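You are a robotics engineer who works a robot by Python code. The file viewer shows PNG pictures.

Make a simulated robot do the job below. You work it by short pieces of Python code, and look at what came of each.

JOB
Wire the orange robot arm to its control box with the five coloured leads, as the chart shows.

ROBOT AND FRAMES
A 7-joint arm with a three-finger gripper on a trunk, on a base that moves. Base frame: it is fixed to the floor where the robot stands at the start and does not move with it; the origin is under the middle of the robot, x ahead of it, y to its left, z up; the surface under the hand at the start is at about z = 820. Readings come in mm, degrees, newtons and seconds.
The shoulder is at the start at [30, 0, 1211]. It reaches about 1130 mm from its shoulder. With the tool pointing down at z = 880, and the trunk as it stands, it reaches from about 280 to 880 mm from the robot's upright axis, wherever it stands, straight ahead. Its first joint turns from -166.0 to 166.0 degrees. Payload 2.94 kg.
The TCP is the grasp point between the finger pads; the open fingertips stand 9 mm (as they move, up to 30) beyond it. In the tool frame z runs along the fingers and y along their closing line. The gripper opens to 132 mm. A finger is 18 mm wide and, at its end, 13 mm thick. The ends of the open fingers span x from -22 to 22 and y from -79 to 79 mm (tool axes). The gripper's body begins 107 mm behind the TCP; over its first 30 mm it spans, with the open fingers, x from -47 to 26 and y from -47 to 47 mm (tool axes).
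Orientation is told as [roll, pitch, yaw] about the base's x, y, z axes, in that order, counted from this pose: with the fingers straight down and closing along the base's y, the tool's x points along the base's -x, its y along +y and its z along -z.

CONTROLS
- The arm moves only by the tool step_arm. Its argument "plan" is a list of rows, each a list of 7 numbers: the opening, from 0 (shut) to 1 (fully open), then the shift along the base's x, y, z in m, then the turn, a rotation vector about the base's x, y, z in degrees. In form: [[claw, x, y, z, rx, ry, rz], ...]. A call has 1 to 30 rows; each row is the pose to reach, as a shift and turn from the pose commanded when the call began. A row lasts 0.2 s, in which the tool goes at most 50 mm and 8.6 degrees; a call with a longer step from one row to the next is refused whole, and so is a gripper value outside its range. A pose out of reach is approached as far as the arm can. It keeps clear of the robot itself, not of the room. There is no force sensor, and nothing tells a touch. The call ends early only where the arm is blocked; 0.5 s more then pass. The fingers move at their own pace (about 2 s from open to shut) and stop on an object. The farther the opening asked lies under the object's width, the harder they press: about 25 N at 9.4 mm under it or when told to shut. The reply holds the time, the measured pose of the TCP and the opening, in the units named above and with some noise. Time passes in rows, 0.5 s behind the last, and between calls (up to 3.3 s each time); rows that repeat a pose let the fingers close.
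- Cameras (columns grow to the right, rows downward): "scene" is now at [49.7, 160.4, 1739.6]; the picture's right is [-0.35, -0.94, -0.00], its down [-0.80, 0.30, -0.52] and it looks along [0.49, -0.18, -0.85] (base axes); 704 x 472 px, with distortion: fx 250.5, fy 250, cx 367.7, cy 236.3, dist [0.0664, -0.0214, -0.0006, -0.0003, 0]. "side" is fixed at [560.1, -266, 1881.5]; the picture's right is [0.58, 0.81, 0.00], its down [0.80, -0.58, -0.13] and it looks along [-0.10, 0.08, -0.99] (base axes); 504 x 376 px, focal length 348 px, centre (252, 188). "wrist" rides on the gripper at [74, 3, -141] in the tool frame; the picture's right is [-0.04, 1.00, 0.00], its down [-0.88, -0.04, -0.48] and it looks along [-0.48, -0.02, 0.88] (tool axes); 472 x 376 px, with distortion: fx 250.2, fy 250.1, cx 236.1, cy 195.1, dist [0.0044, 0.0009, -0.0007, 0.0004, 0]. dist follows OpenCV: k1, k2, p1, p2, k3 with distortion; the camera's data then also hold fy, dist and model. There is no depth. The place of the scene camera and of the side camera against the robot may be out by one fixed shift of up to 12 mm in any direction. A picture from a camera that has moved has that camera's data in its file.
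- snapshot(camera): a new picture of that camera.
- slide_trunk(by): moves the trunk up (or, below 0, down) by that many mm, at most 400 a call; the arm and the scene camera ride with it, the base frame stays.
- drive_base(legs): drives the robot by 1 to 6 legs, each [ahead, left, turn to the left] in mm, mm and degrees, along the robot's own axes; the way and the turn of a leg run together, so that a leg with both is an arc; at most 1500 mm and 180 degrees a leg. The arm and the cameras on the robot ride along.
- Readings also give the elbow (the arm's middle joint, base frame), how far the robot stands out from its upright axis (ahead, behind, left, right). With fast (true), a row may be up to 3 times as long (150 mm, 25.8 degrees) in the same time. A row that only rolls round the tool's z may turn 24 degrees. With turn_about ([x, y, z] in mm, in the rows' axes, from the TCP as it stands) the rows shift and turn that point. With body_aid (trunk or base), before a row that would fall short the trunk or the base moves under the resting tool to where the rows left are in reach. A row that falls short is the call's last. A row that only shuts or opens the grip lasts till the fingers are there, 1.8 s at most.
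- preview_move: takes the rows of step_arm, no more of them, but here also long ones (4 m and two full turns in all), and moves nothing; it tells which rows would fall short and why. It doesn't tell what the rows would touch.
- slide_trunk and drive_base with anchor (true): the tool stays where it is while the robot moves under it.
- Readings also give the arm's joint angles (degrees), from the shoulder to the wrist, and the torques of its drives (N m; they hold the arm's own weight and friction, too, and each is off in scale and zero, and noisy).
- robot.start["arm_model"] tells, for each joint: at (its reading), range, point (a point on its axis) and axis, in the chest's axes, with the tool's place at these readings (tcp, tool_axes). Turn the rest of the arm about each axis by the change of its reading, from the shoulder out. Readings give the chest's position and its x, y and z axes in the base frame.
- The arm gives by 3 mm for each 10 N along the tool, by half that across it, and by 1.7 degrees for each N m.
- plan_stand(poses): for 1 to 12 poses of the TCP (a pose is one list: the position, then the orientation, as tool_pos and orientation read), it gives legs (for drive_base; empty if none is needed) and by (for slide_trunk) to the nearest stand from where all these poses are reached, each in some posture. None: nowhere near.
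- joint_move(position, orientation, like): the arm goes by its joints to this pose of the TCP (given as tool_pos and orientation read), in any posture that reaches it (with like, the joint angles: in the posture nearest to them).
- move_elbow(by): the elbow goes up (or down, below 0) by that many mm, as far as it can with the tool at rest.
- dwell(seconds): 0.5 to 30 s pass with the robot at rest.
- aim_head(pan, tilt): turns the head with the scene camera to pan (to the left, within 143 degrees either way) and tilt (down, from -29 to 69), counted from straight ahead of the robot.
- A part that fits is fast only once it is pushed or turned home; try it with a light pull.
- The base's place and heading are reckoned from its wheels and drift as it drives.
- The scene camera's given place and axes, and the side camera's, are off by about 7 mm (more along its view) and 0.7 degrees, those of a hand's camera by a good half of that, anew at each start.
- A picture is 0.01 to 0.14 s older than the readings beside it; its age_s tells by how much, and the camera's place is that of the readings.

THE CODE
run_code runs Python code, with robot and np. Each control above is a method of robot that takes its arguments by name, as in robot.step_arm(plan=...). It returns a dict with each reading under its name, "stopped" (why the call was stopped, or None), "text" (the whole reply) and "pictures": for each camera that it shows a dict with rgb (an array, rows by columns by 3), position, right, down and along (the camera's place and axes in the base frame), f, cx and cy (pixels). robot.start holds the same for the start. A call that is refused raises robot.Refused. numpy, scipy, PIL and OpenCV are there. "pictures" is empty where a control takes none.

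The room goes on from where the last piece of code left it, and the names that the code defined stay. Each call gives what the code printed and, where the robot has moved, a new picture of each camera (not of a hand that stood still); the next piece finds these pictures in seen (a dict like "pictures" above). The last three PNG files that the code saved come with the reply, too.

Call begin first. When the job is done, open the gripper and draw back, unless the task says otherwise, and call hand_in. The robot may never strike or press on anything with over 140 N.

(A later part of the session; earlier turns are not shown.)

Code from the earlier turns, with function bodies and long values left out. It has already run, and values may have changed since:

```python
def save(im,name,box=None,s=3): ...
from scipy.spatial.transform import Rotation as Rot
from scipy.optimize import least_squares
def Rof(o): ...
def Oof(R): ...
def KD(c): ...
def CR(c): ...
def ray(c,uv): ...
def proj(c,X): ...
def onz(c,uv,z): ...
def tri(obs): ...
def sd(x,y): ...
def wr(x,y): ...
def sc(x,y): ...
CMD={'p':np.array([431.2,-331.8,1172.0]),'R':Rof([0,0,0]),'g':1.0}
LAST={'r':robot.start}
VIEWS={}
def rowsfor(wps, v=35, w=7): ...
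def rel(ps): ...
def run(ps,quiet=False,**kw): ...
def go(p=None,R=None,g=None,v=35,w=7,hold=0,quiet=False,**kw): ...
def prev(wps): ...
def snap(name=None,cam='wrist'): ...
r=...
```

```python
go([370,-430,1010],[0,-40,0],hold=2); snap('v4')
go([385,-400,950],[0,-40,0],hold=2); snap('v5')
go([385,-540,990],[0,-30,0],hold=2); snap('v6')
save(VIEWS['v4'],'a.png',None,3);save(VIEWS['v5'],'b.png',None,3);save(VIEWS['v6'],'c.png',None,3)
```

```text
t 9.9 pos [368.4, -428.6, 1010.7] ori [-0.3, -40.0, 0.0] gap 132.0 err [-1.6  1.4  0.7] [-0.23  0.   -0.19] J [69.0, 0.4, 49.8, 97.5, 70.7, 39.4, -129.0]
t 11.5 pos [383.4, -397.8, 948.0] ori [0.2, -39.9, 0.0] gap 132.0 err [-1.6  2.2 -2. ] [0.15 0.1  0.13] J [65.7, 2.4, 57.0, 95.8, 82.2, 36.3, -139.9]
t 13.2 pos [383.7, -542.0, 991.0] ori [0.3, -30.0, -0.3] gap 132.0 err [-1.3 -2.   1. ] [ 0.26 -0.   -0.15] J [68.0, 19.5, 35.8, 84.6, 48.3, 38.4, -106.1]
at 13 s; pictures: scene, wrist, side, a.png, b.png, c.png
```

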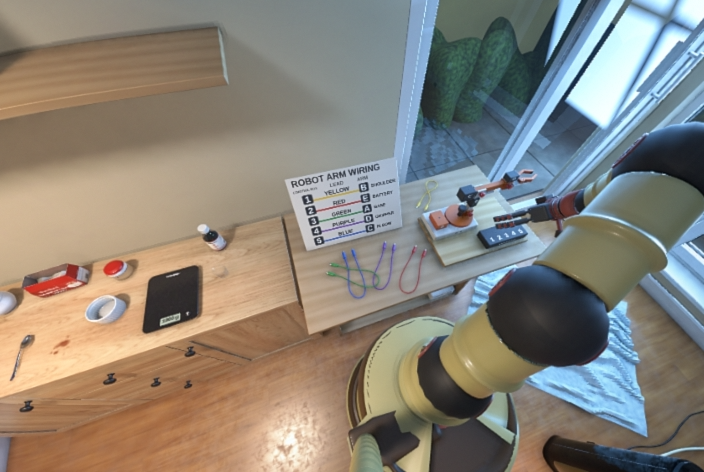

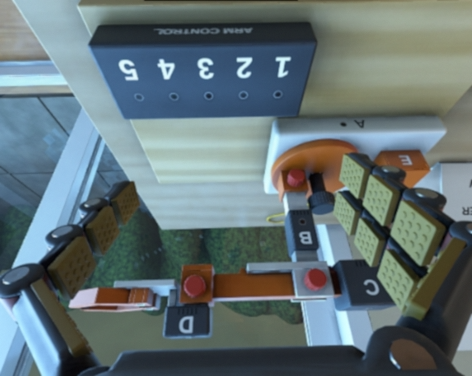

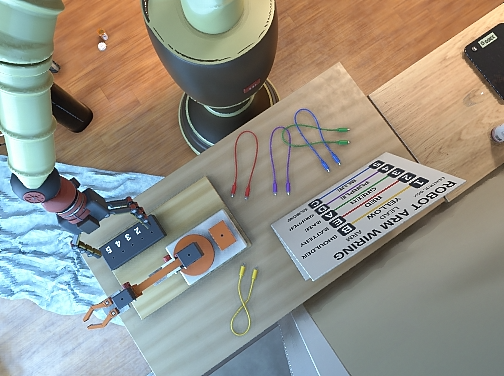

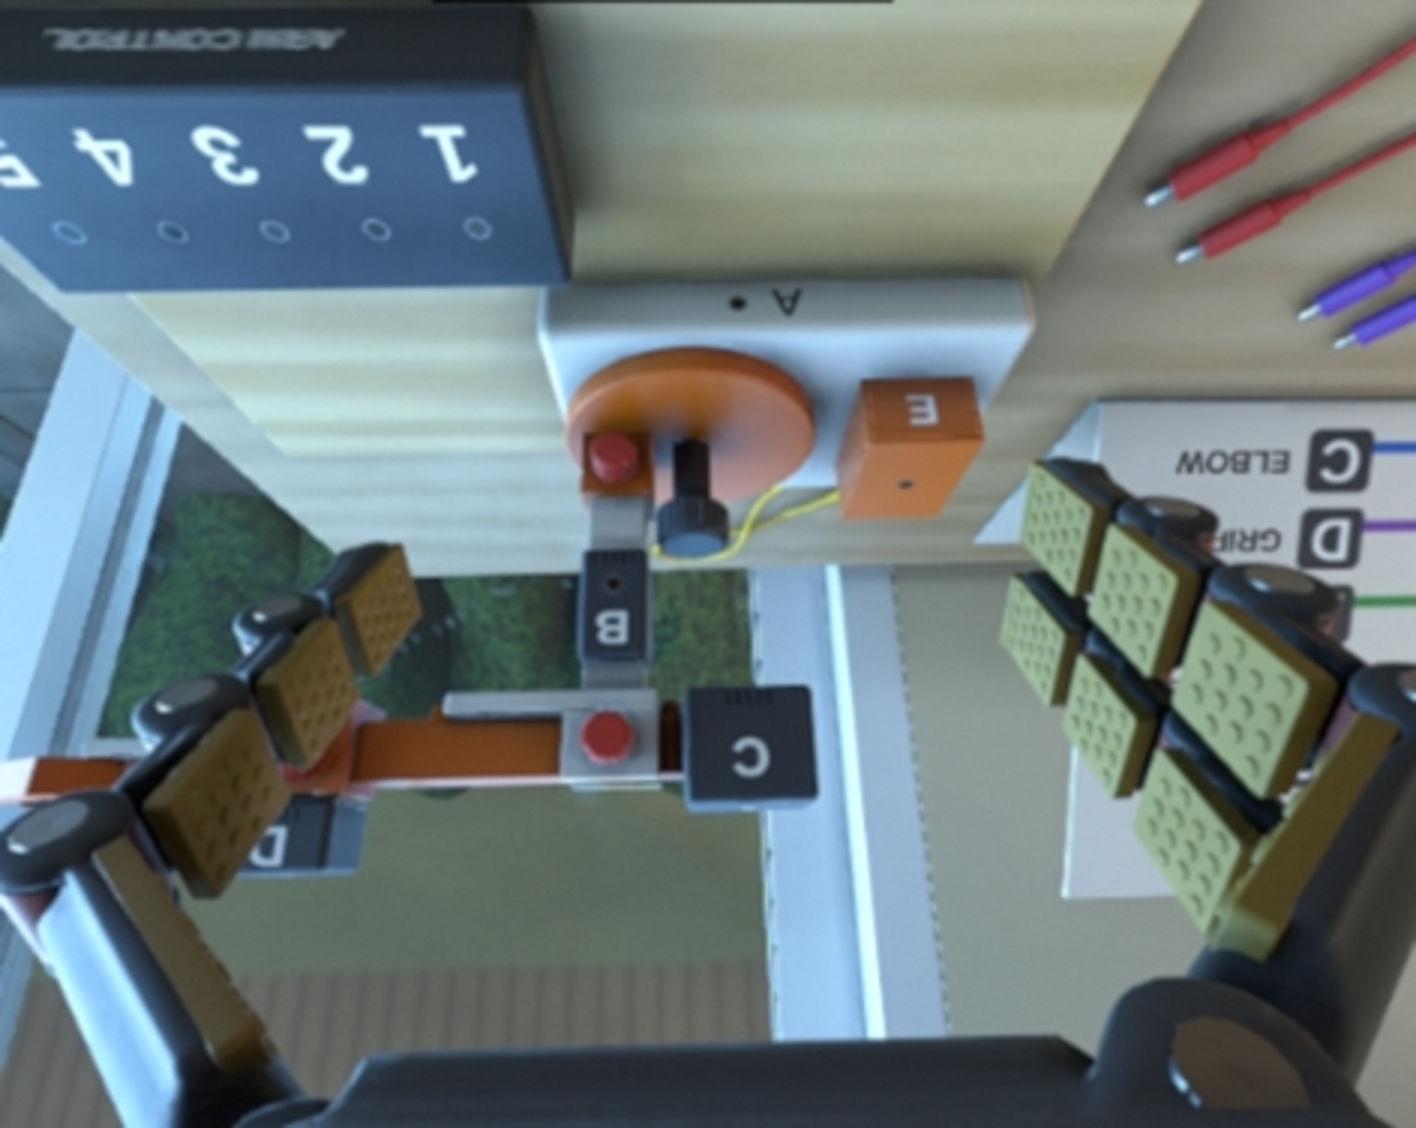

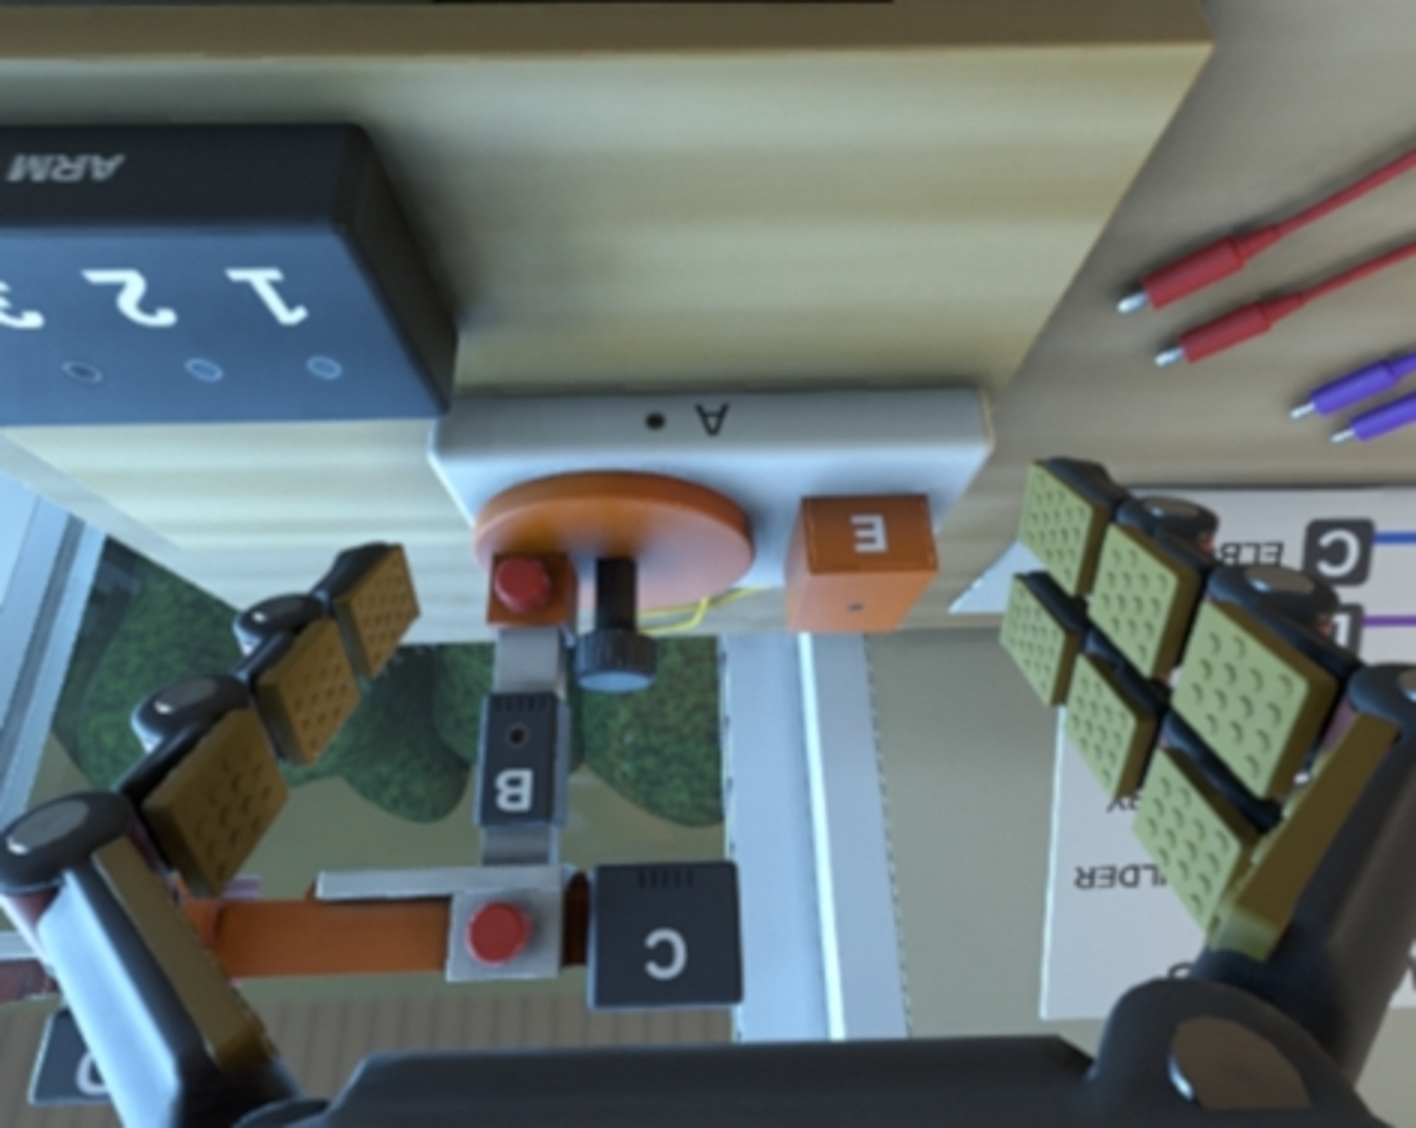

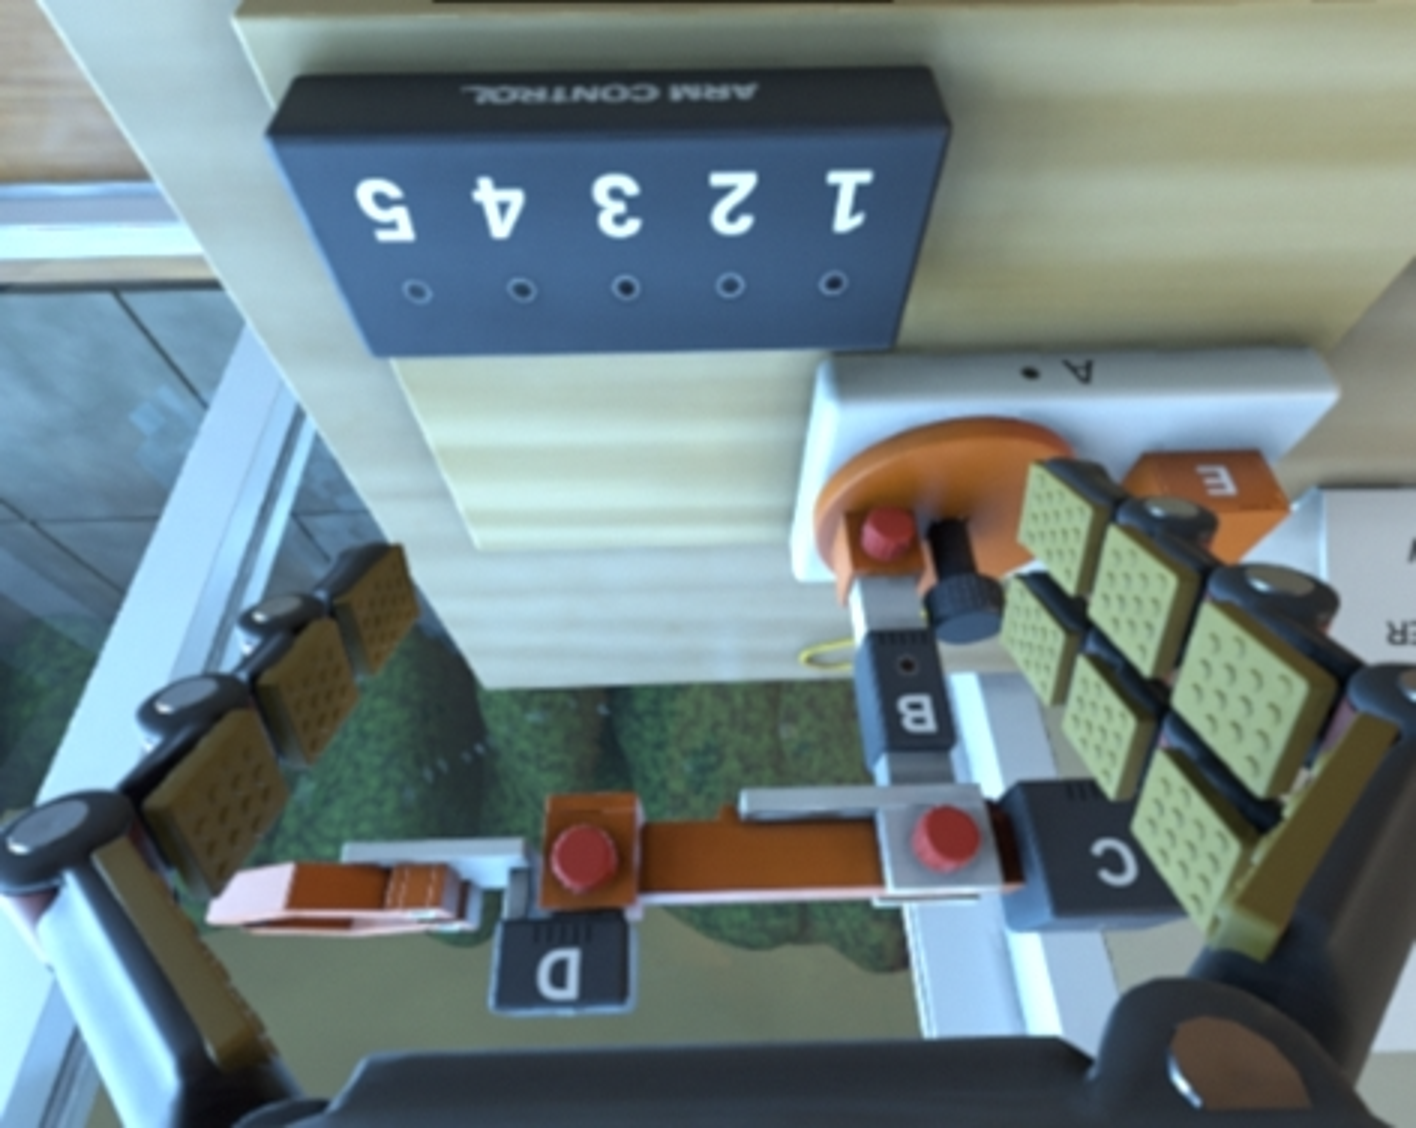

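```python
def px(s): return lambda x,y:((x+.5)/s-.5,(y+.5)/s-.5)
p3,p25=px(3),px(2.5)
OBS={
'1':dict(v0=p3(393,284),v1=p25(555,230),v2=p25(564,378),v3=p3(547,569),v4=p3(478,229),v5=p3(324,367),v6=p3(834,284)),
'2':dict(v0=p3(334,285),v1=p25(506,230),v2=p25(521,378),v3=p3(473,569),v4=p3(376,230),v5=p3(203,369),v6=p3(730,286)),
'3':dict(v0=p3(275,285),v1=p25(456,230),v2=p25(477,378),v4=p3(274,231),v5=p3(82,371),v6=p3(626,288)),
'4':dict(v0=p3(216,285),v1=p25(407,230),v2=p25(433,378),v4=p3(172,232),v6=p3(521,289)),
'5':dict(v0=p3(156,285),v1=p25(358,230),v2=p25(389,378),v3=p3(251,571),v4=p3(69,233),v6=p3(417,291)),
'A':dict(v3=p3(741,651),v4=p3(737,303),v5=p3(655,421),v6=p3(1031,373)),
'B':dict(v3=p3(619,890),v4=p3(612,583),v5=p3(517,736),v6=p3(907,664)),
'C':dict(v0=p3(510,640),v1=p25(717,523),v2=p25(706,667)),
'D':dict(v0=p3(58,668),v1=p25(359,548),v2=p25(399,696)),
'E':dict(v0=p3(697,510),v1=p25(792,417),v2=p25(776,537),v3=p3(908,821),v4=p3(905,484),v5=p3(855,606)),
'kn1':dict(v3=p3(629,783),v4=p3(613,459),v5=p3(521,585),v6=p3(888,536)),
'kn2':dict(v3=p3(598,1031),v4=p3(606,738),v5=p3(497,933),v6=p3(949,841)),
'boardFL':dict(v0=p3(789,160),v1=p25(883,125),v2=p25(854,286),v3=p3(1040,410),v5=p3(1213,45)),
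'boxFL':dict(v4=p3(525,92),v5=p3(343,228),v6=p3(948,125)),
'boxBL':dict(v4=p3(568,284),v5=p3(447,413),v6=p3(897,347)),
'boxFR':dict(v0=p3(83,190),v3=p3(164,470),v6=p3(266,135)),
'baseFLtop':dict(v4=p3(1033,326),v5=p3(993,446),v6=p3(1338,393)),
'baseFRtop':dict(v4=p3(540,333),v5=p3(432,455),v6=p3(815,400)),
'redtip1':dict(v0=p3(831,336),v1=p25(890,274),v4=p3(1147,202),v5=p3(1119,307)),
'redtip2':dict(v0=p3(875,384),v1=p25(921,315),v4=p3(1177,260),v5=p3(1157,362)),
'purtip1':dict(v0=p3(990,440),v1=p25(1010,362),v4=p3(1299,318),v5=p3(1291,415)),
'Efront':dict(v4=p3(983,440),v5=p3(937,570),v3=p3(969,762)),
'Cfronttop':dict(v4=p3(818,803),v5=p3(743,1001),v1=p25(769,487)),
'motor':dict(v1=p25(656,429),v2=p25(654,552),v3=p3(702,864),v0=p3(521,522)),
}
X={}
for n,o in OBS.items():
    X[n],e=tri([(VIEWS[k],uv) for k,uv in o.items()]); print(n,X[n],e)
```

```text
1 [ 399.14 -501.33  874.22] [1.3  1.25 0.49 0.49 0.69 0.66 1.56]
2 [ 397.91 -533.33  874.14] [1.28 1.08 0.34 0.43 0.53 0.82 1.49]
3 [ 396.62 -565.58  874.01] [1.07 1.29 0.32 0.6  0.65 1.7 ]
4 [ 395.47 -597.63  873.81] [1.1  1.12 0.07 0.59 1.5 ]
5 [ 394.33 -629.57  873.89] [1.49 0.97 0.27 0.85 0.68 1.59]
A [ 456.26 -417.27  856.67] [0.64 0.22 0.21 0.5 ]
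B [ 503.34 -471.85  955.4 ] [0.99 0.64 0.38 0.87]
C [ 523.56 -420.31 1043.12] [0.28 0.42 0.62]
D [ 515.92 -593.99 1065.01] [0.63 0.87 0.35]
E [ 526.06 -342.47  902.76] [0.9  0.44 0.21 0.82 0.52 0.54]
kn1 [ 497.9  -472.02  900.13] [0.98 0.32 1.03 0.97]
kn2 [ 492.67 -471.08 1020.03] [0.61 0.38 0.39 0.64]
boardFL [ 349.31 -284.57  838.68] [0.47 0.56 1.67 0.64 1.38]
boxFL [ 355.05 -474.64  873.1 ] [1.29 0.46 0.84]
boxBL [ 423.75 -476.68  873.9 ] [0.48 1.16 1.08]
boxFR [ 347.72 -649.24  874.05] [0.89 0.76 0.76]
baseFLtop [ 466.33 -299.03  865.75] [0.45 0.75 0.62]
baseFRtop [ 463.2  -498.23  860.4 ] [0.84 1.32 1.89]
redtip1 [ 445.49 -256.3   825.95] [0.57 1.42 0.5  1.  ]
redtip2 [ 476.85 -227.25  825.89] [0.83 1.38 0.09 1.08]
purtip1 [ 517.35 -149.02  826.29] [0.9  1.45 0.27 0.57]
Efront [ 491.33 -317.14  902.36] [0.4  0.19 0.22]
Cfronttop [ 504.9  -395.29 1042.81] [0.94 0.95 0.66]
motor [ 518.17 -440.02  930.73] [1.24 0.86 1.26 0.82]
at 13 s; pictures: none, as the robot has not moved
```

```python
go([370,-520,1150],[0,0,0],hold=1)
go([430,-500,1170],[0,0,-90],w=8,hold=3); snap('v7')
go([450,-480,1170],[0,0,-175],w=8,hold=3); snap('v8')
go([430,-480,1170],[0,0,-60],w=8,hold=0)
go([440,-480,1170],[0,0,70],w=8,hold=3); snap('v9')
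save(VIEWS['v7'],'a.png',None,3);save(VIEWS['v8'],'b.png',None,3);save(VIEWS['v9'],'c.png',None,3)
```

```text
t 14.9 pos [367.8, -514.5, 1151.6] ori [-0.1, 0.1, 0.2] gap 132.0 err [-2.2  5.5  1.6] [-0.1  0.1  0.2] J [56.8, 16.6, 19.3, 82.6, -0.2, 61.2, -56.9]
t 18.7 pos [429.5, -497.2, 1173.2] ori [0.0, -0.2, -89.8] gap 132.0 err [-0.5  2.8  3.2] [-0.2 -0.   0.2] J [51.3, 18.9, 17.5, 78.3, -0.1, 65.0, 38.5]
t 21.6 pos [447.6, -477.2, 1172.2] ori [-0.2, -0.3, -174.8] gap 132.0 err [-2.4  2.8  2.2] [0.17 0.32 0.2 ] J [48.9, 18.4, 18.0, 78.5, 0.0, 65.1, 126.0]
t 25.2 pos [427.8, -478.5, 1172.4] ori [-0.1, 0.2, -60.0] gap 132.0 err [-2.2  1.5  2.4] [0.12 0.19 0.  ] J [50.3, 16.3, 18.9, 80.4, 0.0, 64.3, 9.7]
t 29.3 pos [438.7, -477.3, 1171.8] ori [0.3, 0.0, 70.1] gap 132.0 err [-1.3  2.7  1.8] [0.1  0.28 0.1 ] J [49.6, 17.3, 18.9, 78.9, 0.0, 65.0, -119.7]
at 29 s; pictures: scene, wrist, side, a.png, b.png, c.png
```

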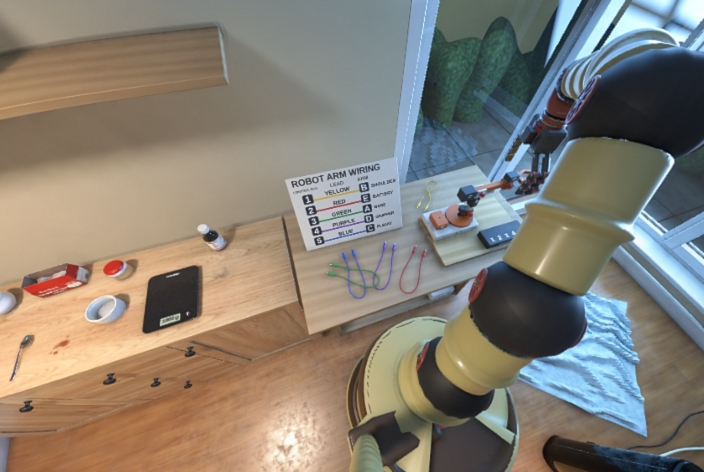

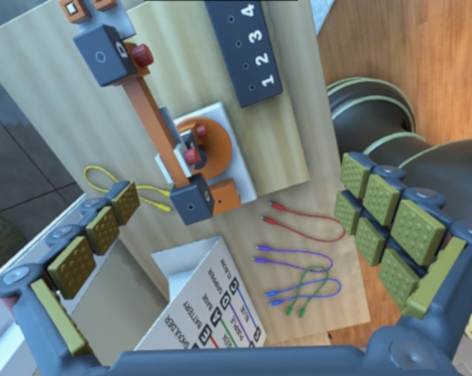

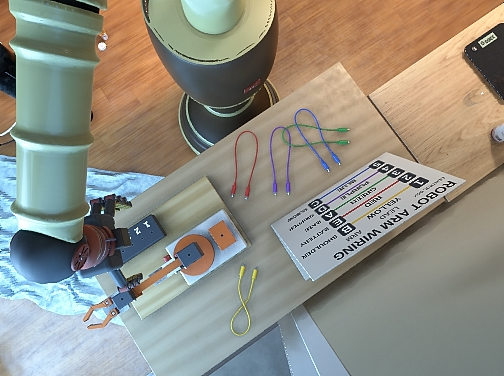

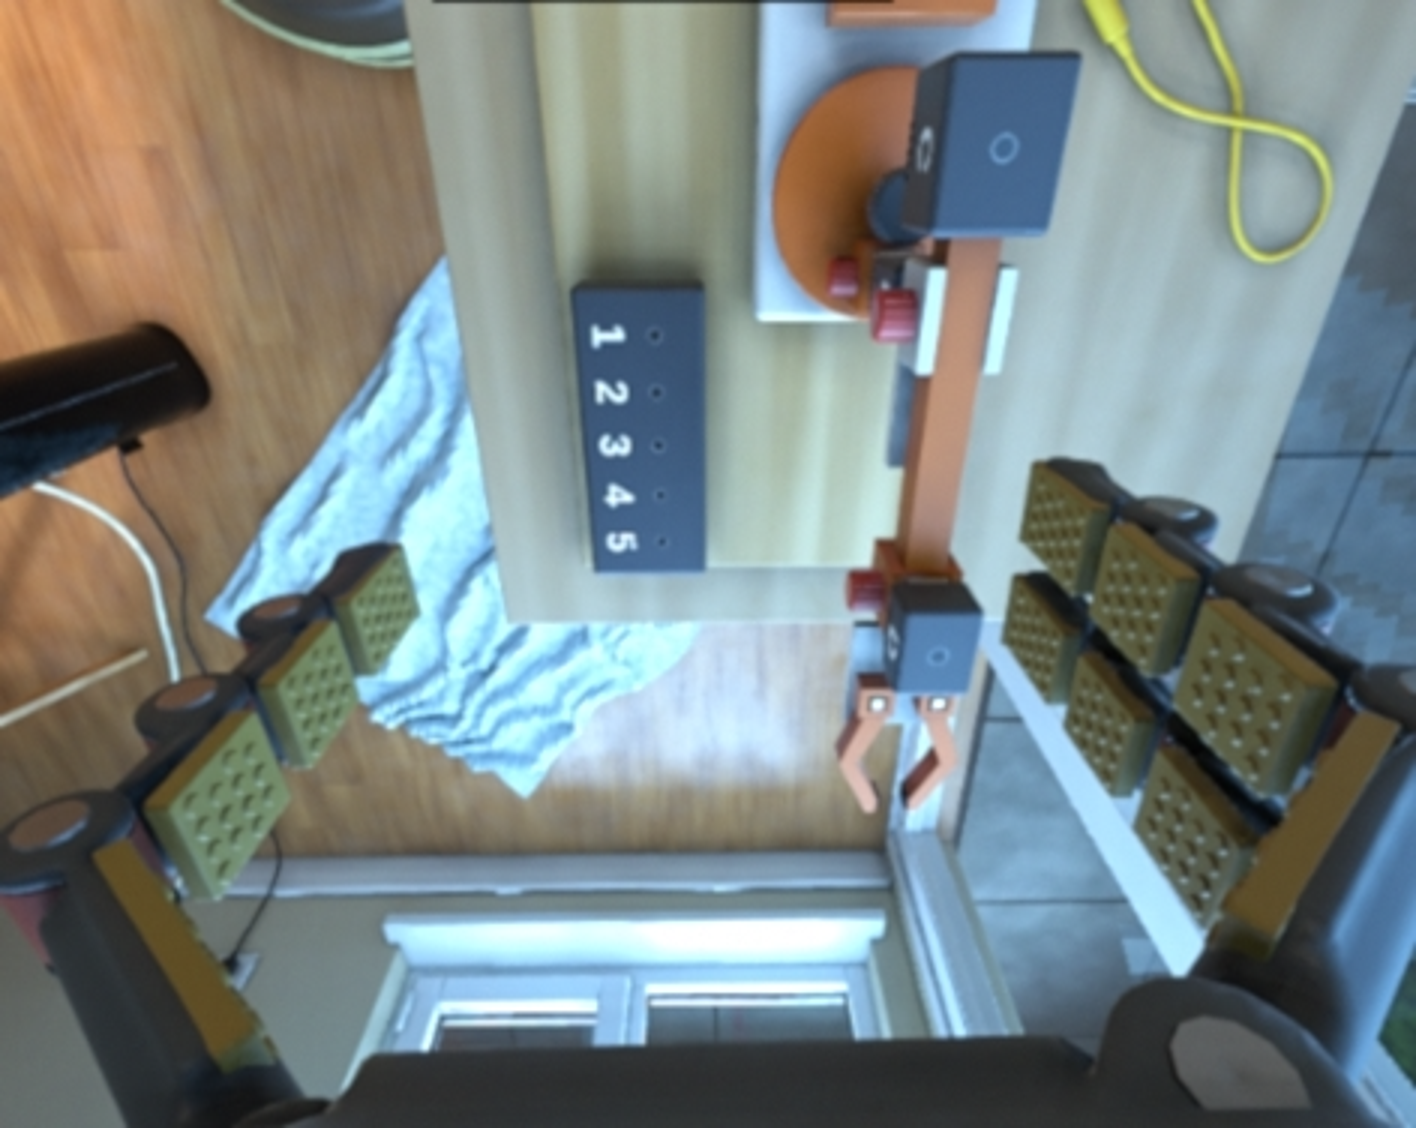

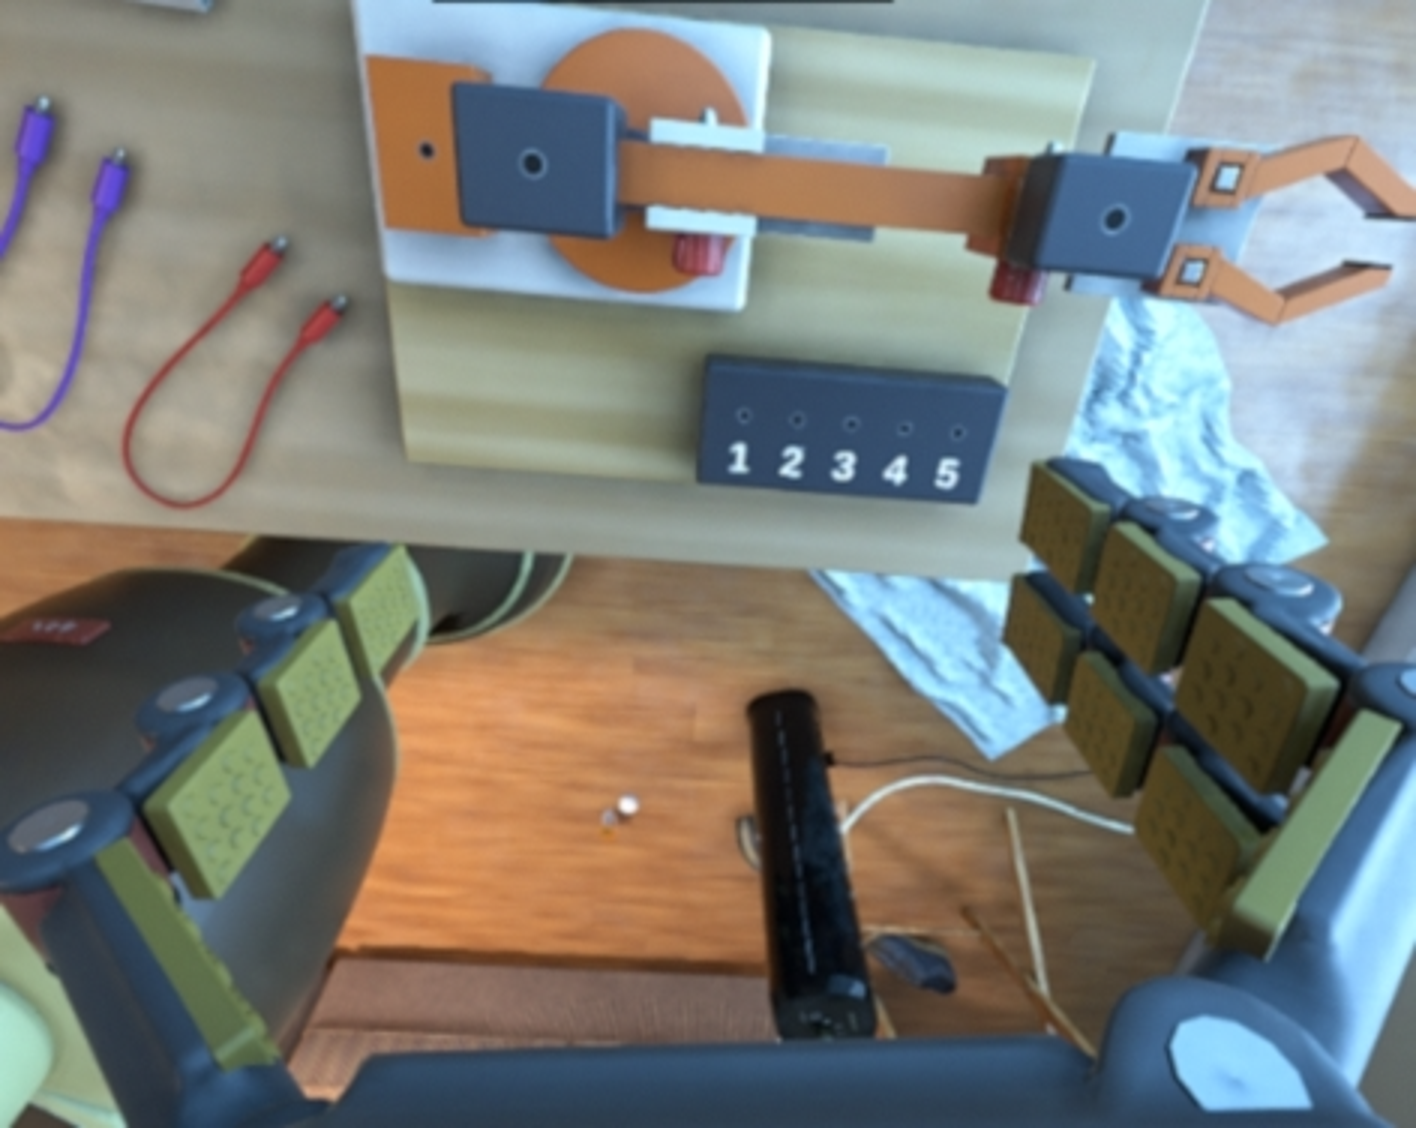

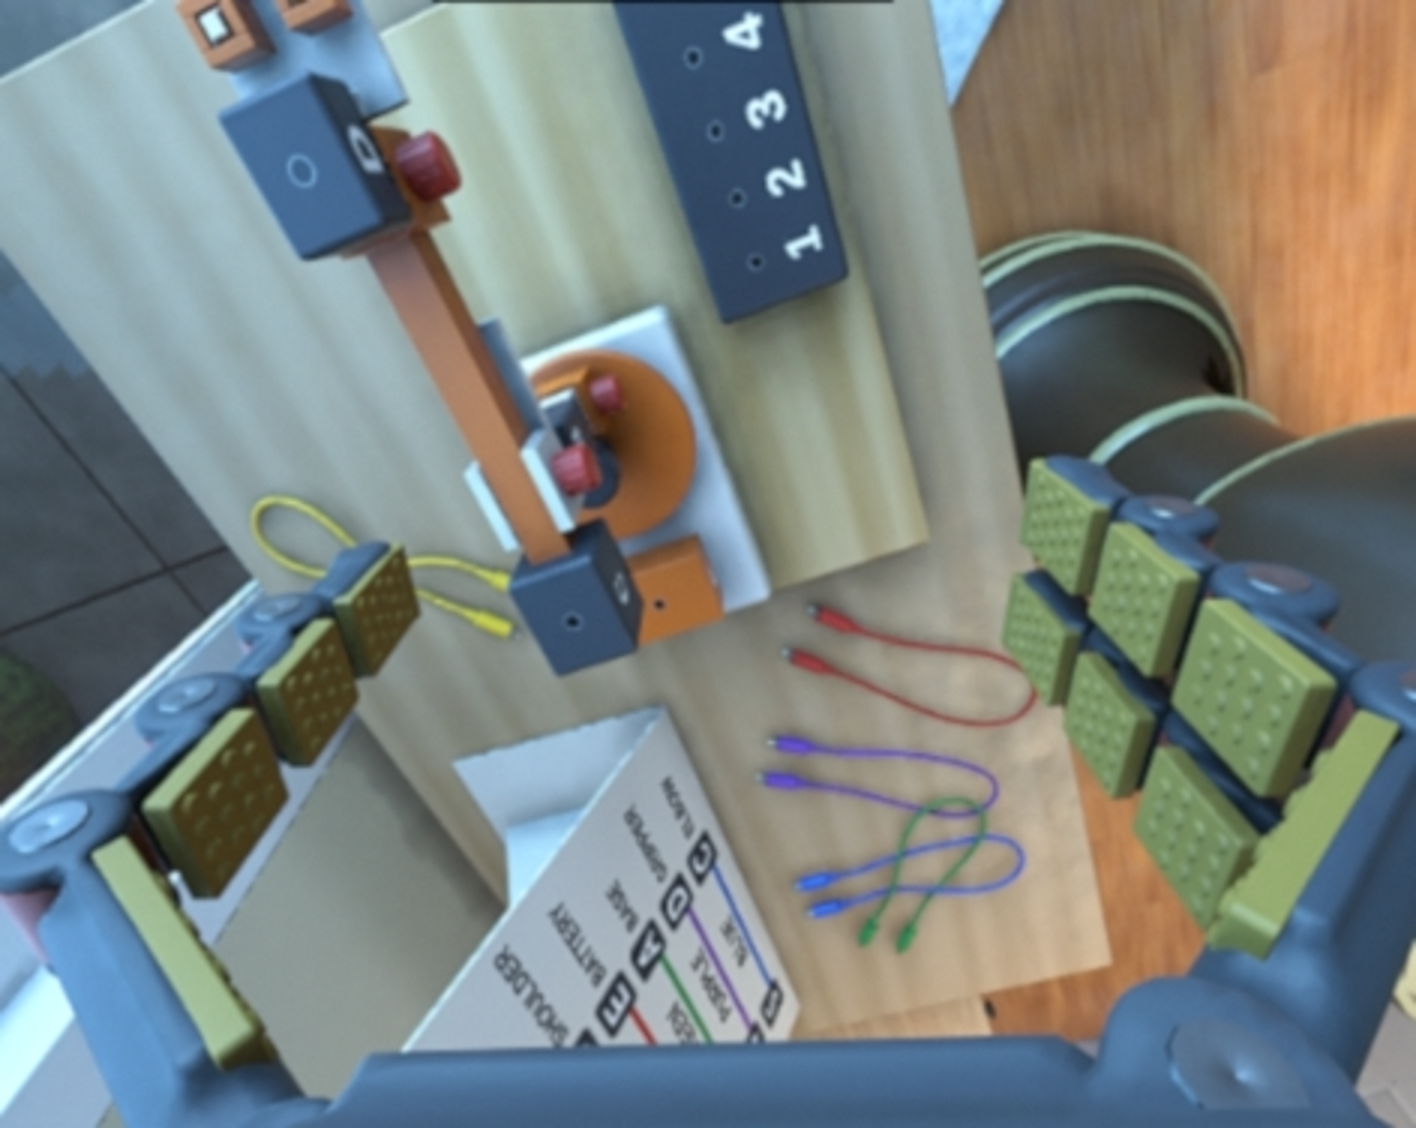

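```python
for k,d in dict(v7={'1':(654,335),'2':(656,392),'3':(658,445),'4':(660,495),'5':(661,541),'C':(1003,148),'D':(937,655)},
 v8={'1':(743,414),'2':(797,419),'3':(851,423),'4':(904,428),'5':(958,432),'C':(533,163),'D':(1115,218),'E':(427,150)},
 v9={'1':(756,261),'2':(736,198),'3':(715,131),'4':(693,57),'C':(572,621),'D':(302,171),'E':(659,604)}).items():
    for n,uv in d.items(): OBS[n][k]=p3(*uv)
NRM={n:np.array([0,0,1.]) for n in '12345CDE'}; NRM['A']=NRM['B']=np.array([-1,0.0375,0])/np.hypot(1,.0375)
def onplane(c,uv,X0,n):
    o,d=ray(c,uv); return o+d*((X0-o)@n)/(d@n)
def basis(n):
    a=np.cross(n,[0,1,0.]) if abs(n[1])<.9 else np.cross(n,[1,0,0.]); a/=np.linalg.norm(a); return a,np.cross(n,a)
from scipy.ndimage import map_coordinates
from scipy.optimize import minimize
def refine(c,uv,X0,n,rad=5.5):
    G=c['rgb'].astype(float).mean(2); Q=onplane(c,uv,X0,n); a,b=basis(n)
    rr=np.arange(2.2,rad,0.4); th=np.linspace(0,2*np.pi,24,endpoint=False)
    pts=(rr[:,None,None]*(np.cos(th)[None,:,None]*a+np.sin(th)[None,:,None]*b)).reshape(-1,3)
    d=proj(c,Q+pts)-proj(c,Q)
    from scipy.ndimage import spline_filter
    x0,y0=int(uv[0]),int(uv[1]); m=30; Gp=np.pad(G,m,mode='edge')[y0:y0+2*m,x0:x0+2*m]; Gs=spline_filter(Gp)
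    def cost(u):
        v=map_coordinates(Gs,[u[1]+d[:,1]-y0+m,u[0]+d[:,0]-x0+m],prefilter=False).reshape(len(rr),24)
        return ((v[:,:12]-v[:,12:])**2).mean()
    s=minimize(cost,uv,method='Nelder-Mead',options=dict(initial_simplex=np.array([uv,uv+np.array([.4,0]),uv+np.array([0,.4])]),xatol=.01,fatol=.001))
    return s.x if np.linalg.norm(s.x-uv)<1.3 else np.array(uv)
SO={}
for n in '12345ABCDE':
    SO[n]={k:refine(VIEWS[k],np.array(uv),X[n],NRM[n]) for k,uv in OBS[n].items()}
def fix(c,h):
    c=dict(c); Rc=CR(c); c['position']=np.array(c['position'])+Rc@h[:3]; Rc=Rc@Rot.from_rotvec(h[3:6],degrees=True).as_matrix()
    c['right'],c['down'],c['along']=Rc.T; return c
def bundle(SO,X,h0=np.zeros(6),sp=0.7,sr=0.12):
    names=list(SO); vs=sorted({k for n in names for k in SO[n]})
    def res(x):
        h=x[:6]; Xs=x[6:6+3*len(names)].reshape(-1,3); dv=x[6+3*len(names):].reshape(-1,6); out=[]
        for j,k in enumerate(vs):
            c=fix(fix(VIEWS[k],h),dv[j]); ii=[i for i,n in enumerate(names) if k in SO[n]]
            out.append(((np.atleast_2d(proj(c,Xs[ii]))-np.array([SO[names[i]][k] for i in ii]))/0.2).ravel())
        out+= [(dv[:,:3]/sp).ravel(),(dv[:,3:]/sr).ravel(),h[:3]/4,h[3:]/.5]
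        return np.concatenate(out)
    x0=np.concatenate([h0,np.array([X[n] for n in names]).ravel(),np.zeros(6*len(vs))])
    s=least_squares(res,x0); x=s.x; cov=np.linalg.inv(s.jac.T@s.jac)
    print('cost',2*s.cost,len(s.fun)-len(x),'h',x[:6],'+-',np.sqrt(np.diag(cov))[:6])
    dv=x[6+3*len(names):].reshape(-1,6)
    for k,d in zip(vs,dv): print(k,d)
    return x[:6],{n:x[6+3*i:9+3*i] for i,n in enumerate(names)}
H,SK=bundle(SO,X)
for n in SK: print(n,SK[n])
```

```text
cost 27.002554205134814 116 h [-0.82 -1.97  1.05 -0.2   0.27  0.01] +- [0.46 0.71 1.07 0.07 0.1  0.14]
v0 [ 0.31 -0.17 -0.29 -0.03  0.04 -0.03]
v1 [ 0.2  -0.48  0.31  0.04  0.07  0.03]
v2 [ 0.06  0.09  0.26 -0.    0.02 -0.01]
v3 [-0.3  -0.04  0.36 -0.02 -0.    0.05]
v4 [ 0.12  0.29 -0.84 -0.01 -0.   -0.03]
v5 [ 0.11  0.05  0.72  0.02 -0.01 -0.05]
v6 [-0.47  0.26 -0.37 -0.05 -0.06  0.09]
v7 [ 0.14  0.55  0.06 -0.06 -0.03 -0.02]
v8 [-0.44 -0.63  0.02  0.04 -0.06  0.03]
v9 [ 0.24  0.01 -0.19  0.04  0.05 -0.07]
1 [ 398.99 -500.35  873.11]
2 [ 397.81 -532.22  873.15]
3 [ 396.68 -564.08  873.17]
4 [ 395.59 -595.99  873.12]
5 [ 394.45 -628.02  872.93]
A [ 457.27 -416.74  854.74]
B [ 504.44 -471.46  954.01]
C [ 522.55 -418.92 1043.  ]
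D [ 516.22 -593.23 1063.01]
E [ 525.56 -341.16  902.24]
at 29 s; pictures: none, as the robot has not moved
```

```python
def cam(k): return fix(VIEWS[k] if isinstance(k,str) else k,H)
go([430,-230,1150],[0,0,-38],w=8)
go([440,-225,900],hold=2); snap('r1')
go([440,-225,900],[0,0,-128],w=8,hold=2); snap('r2')
go([440,-225,930],[0,0,-38],w=8,g=0.09,hold=4); snap('r3')
save(VIEWS['r1'],'a.png',None,3);save(VIEWS['r2'],'b.png',None,3);save(VIEWS['r3'],'c.png',None,3)
```

```text
t 32.6 pos [427.9, -224.9, 1153.9] ori [-0.3, -0.1, -38.0] gap 132.0 err [-2.1  5.1  3.9] [-0.3   0.11 -0.  ] J [29.5, -5.9, 26.2, 105.3, -0.3, 54.2, 8.7]
t 35.1 pos [436.7, -220.8, 902.5] ori [0.0, 0.0, -37.9] gap 132.0 err [-3.3  4.2  2.5] [ 0.  -0.   0.1] J [28.6, 12.5, 41.1, 102.5, 0.1, 23.8, 9.2]
t 38.1 pos [437.8, -221.9, 903.2] ori [-0.1, 0.0, -128.0] gap 132.0 err [-2.2  3.1  3.2] [ 0.06  0.08 -0.  ] J [28.7, 12.6, 41.0, 102.2, 0.1, 24.1, 99.2]
t 41.8 pos [436.4, -224.4, 931.7] ori [-0.1, 0.0, -38.1] gap 11.4 err [-3.6  0.6  1.7] [-0.08  0.06 -0.1 ] J [28.9, 9.9, 39.4, 103.5, -0.1, 27.1, 9.2]
at 42 s; pictures: scene, wrist, side, a.png, b.png, c.png
```

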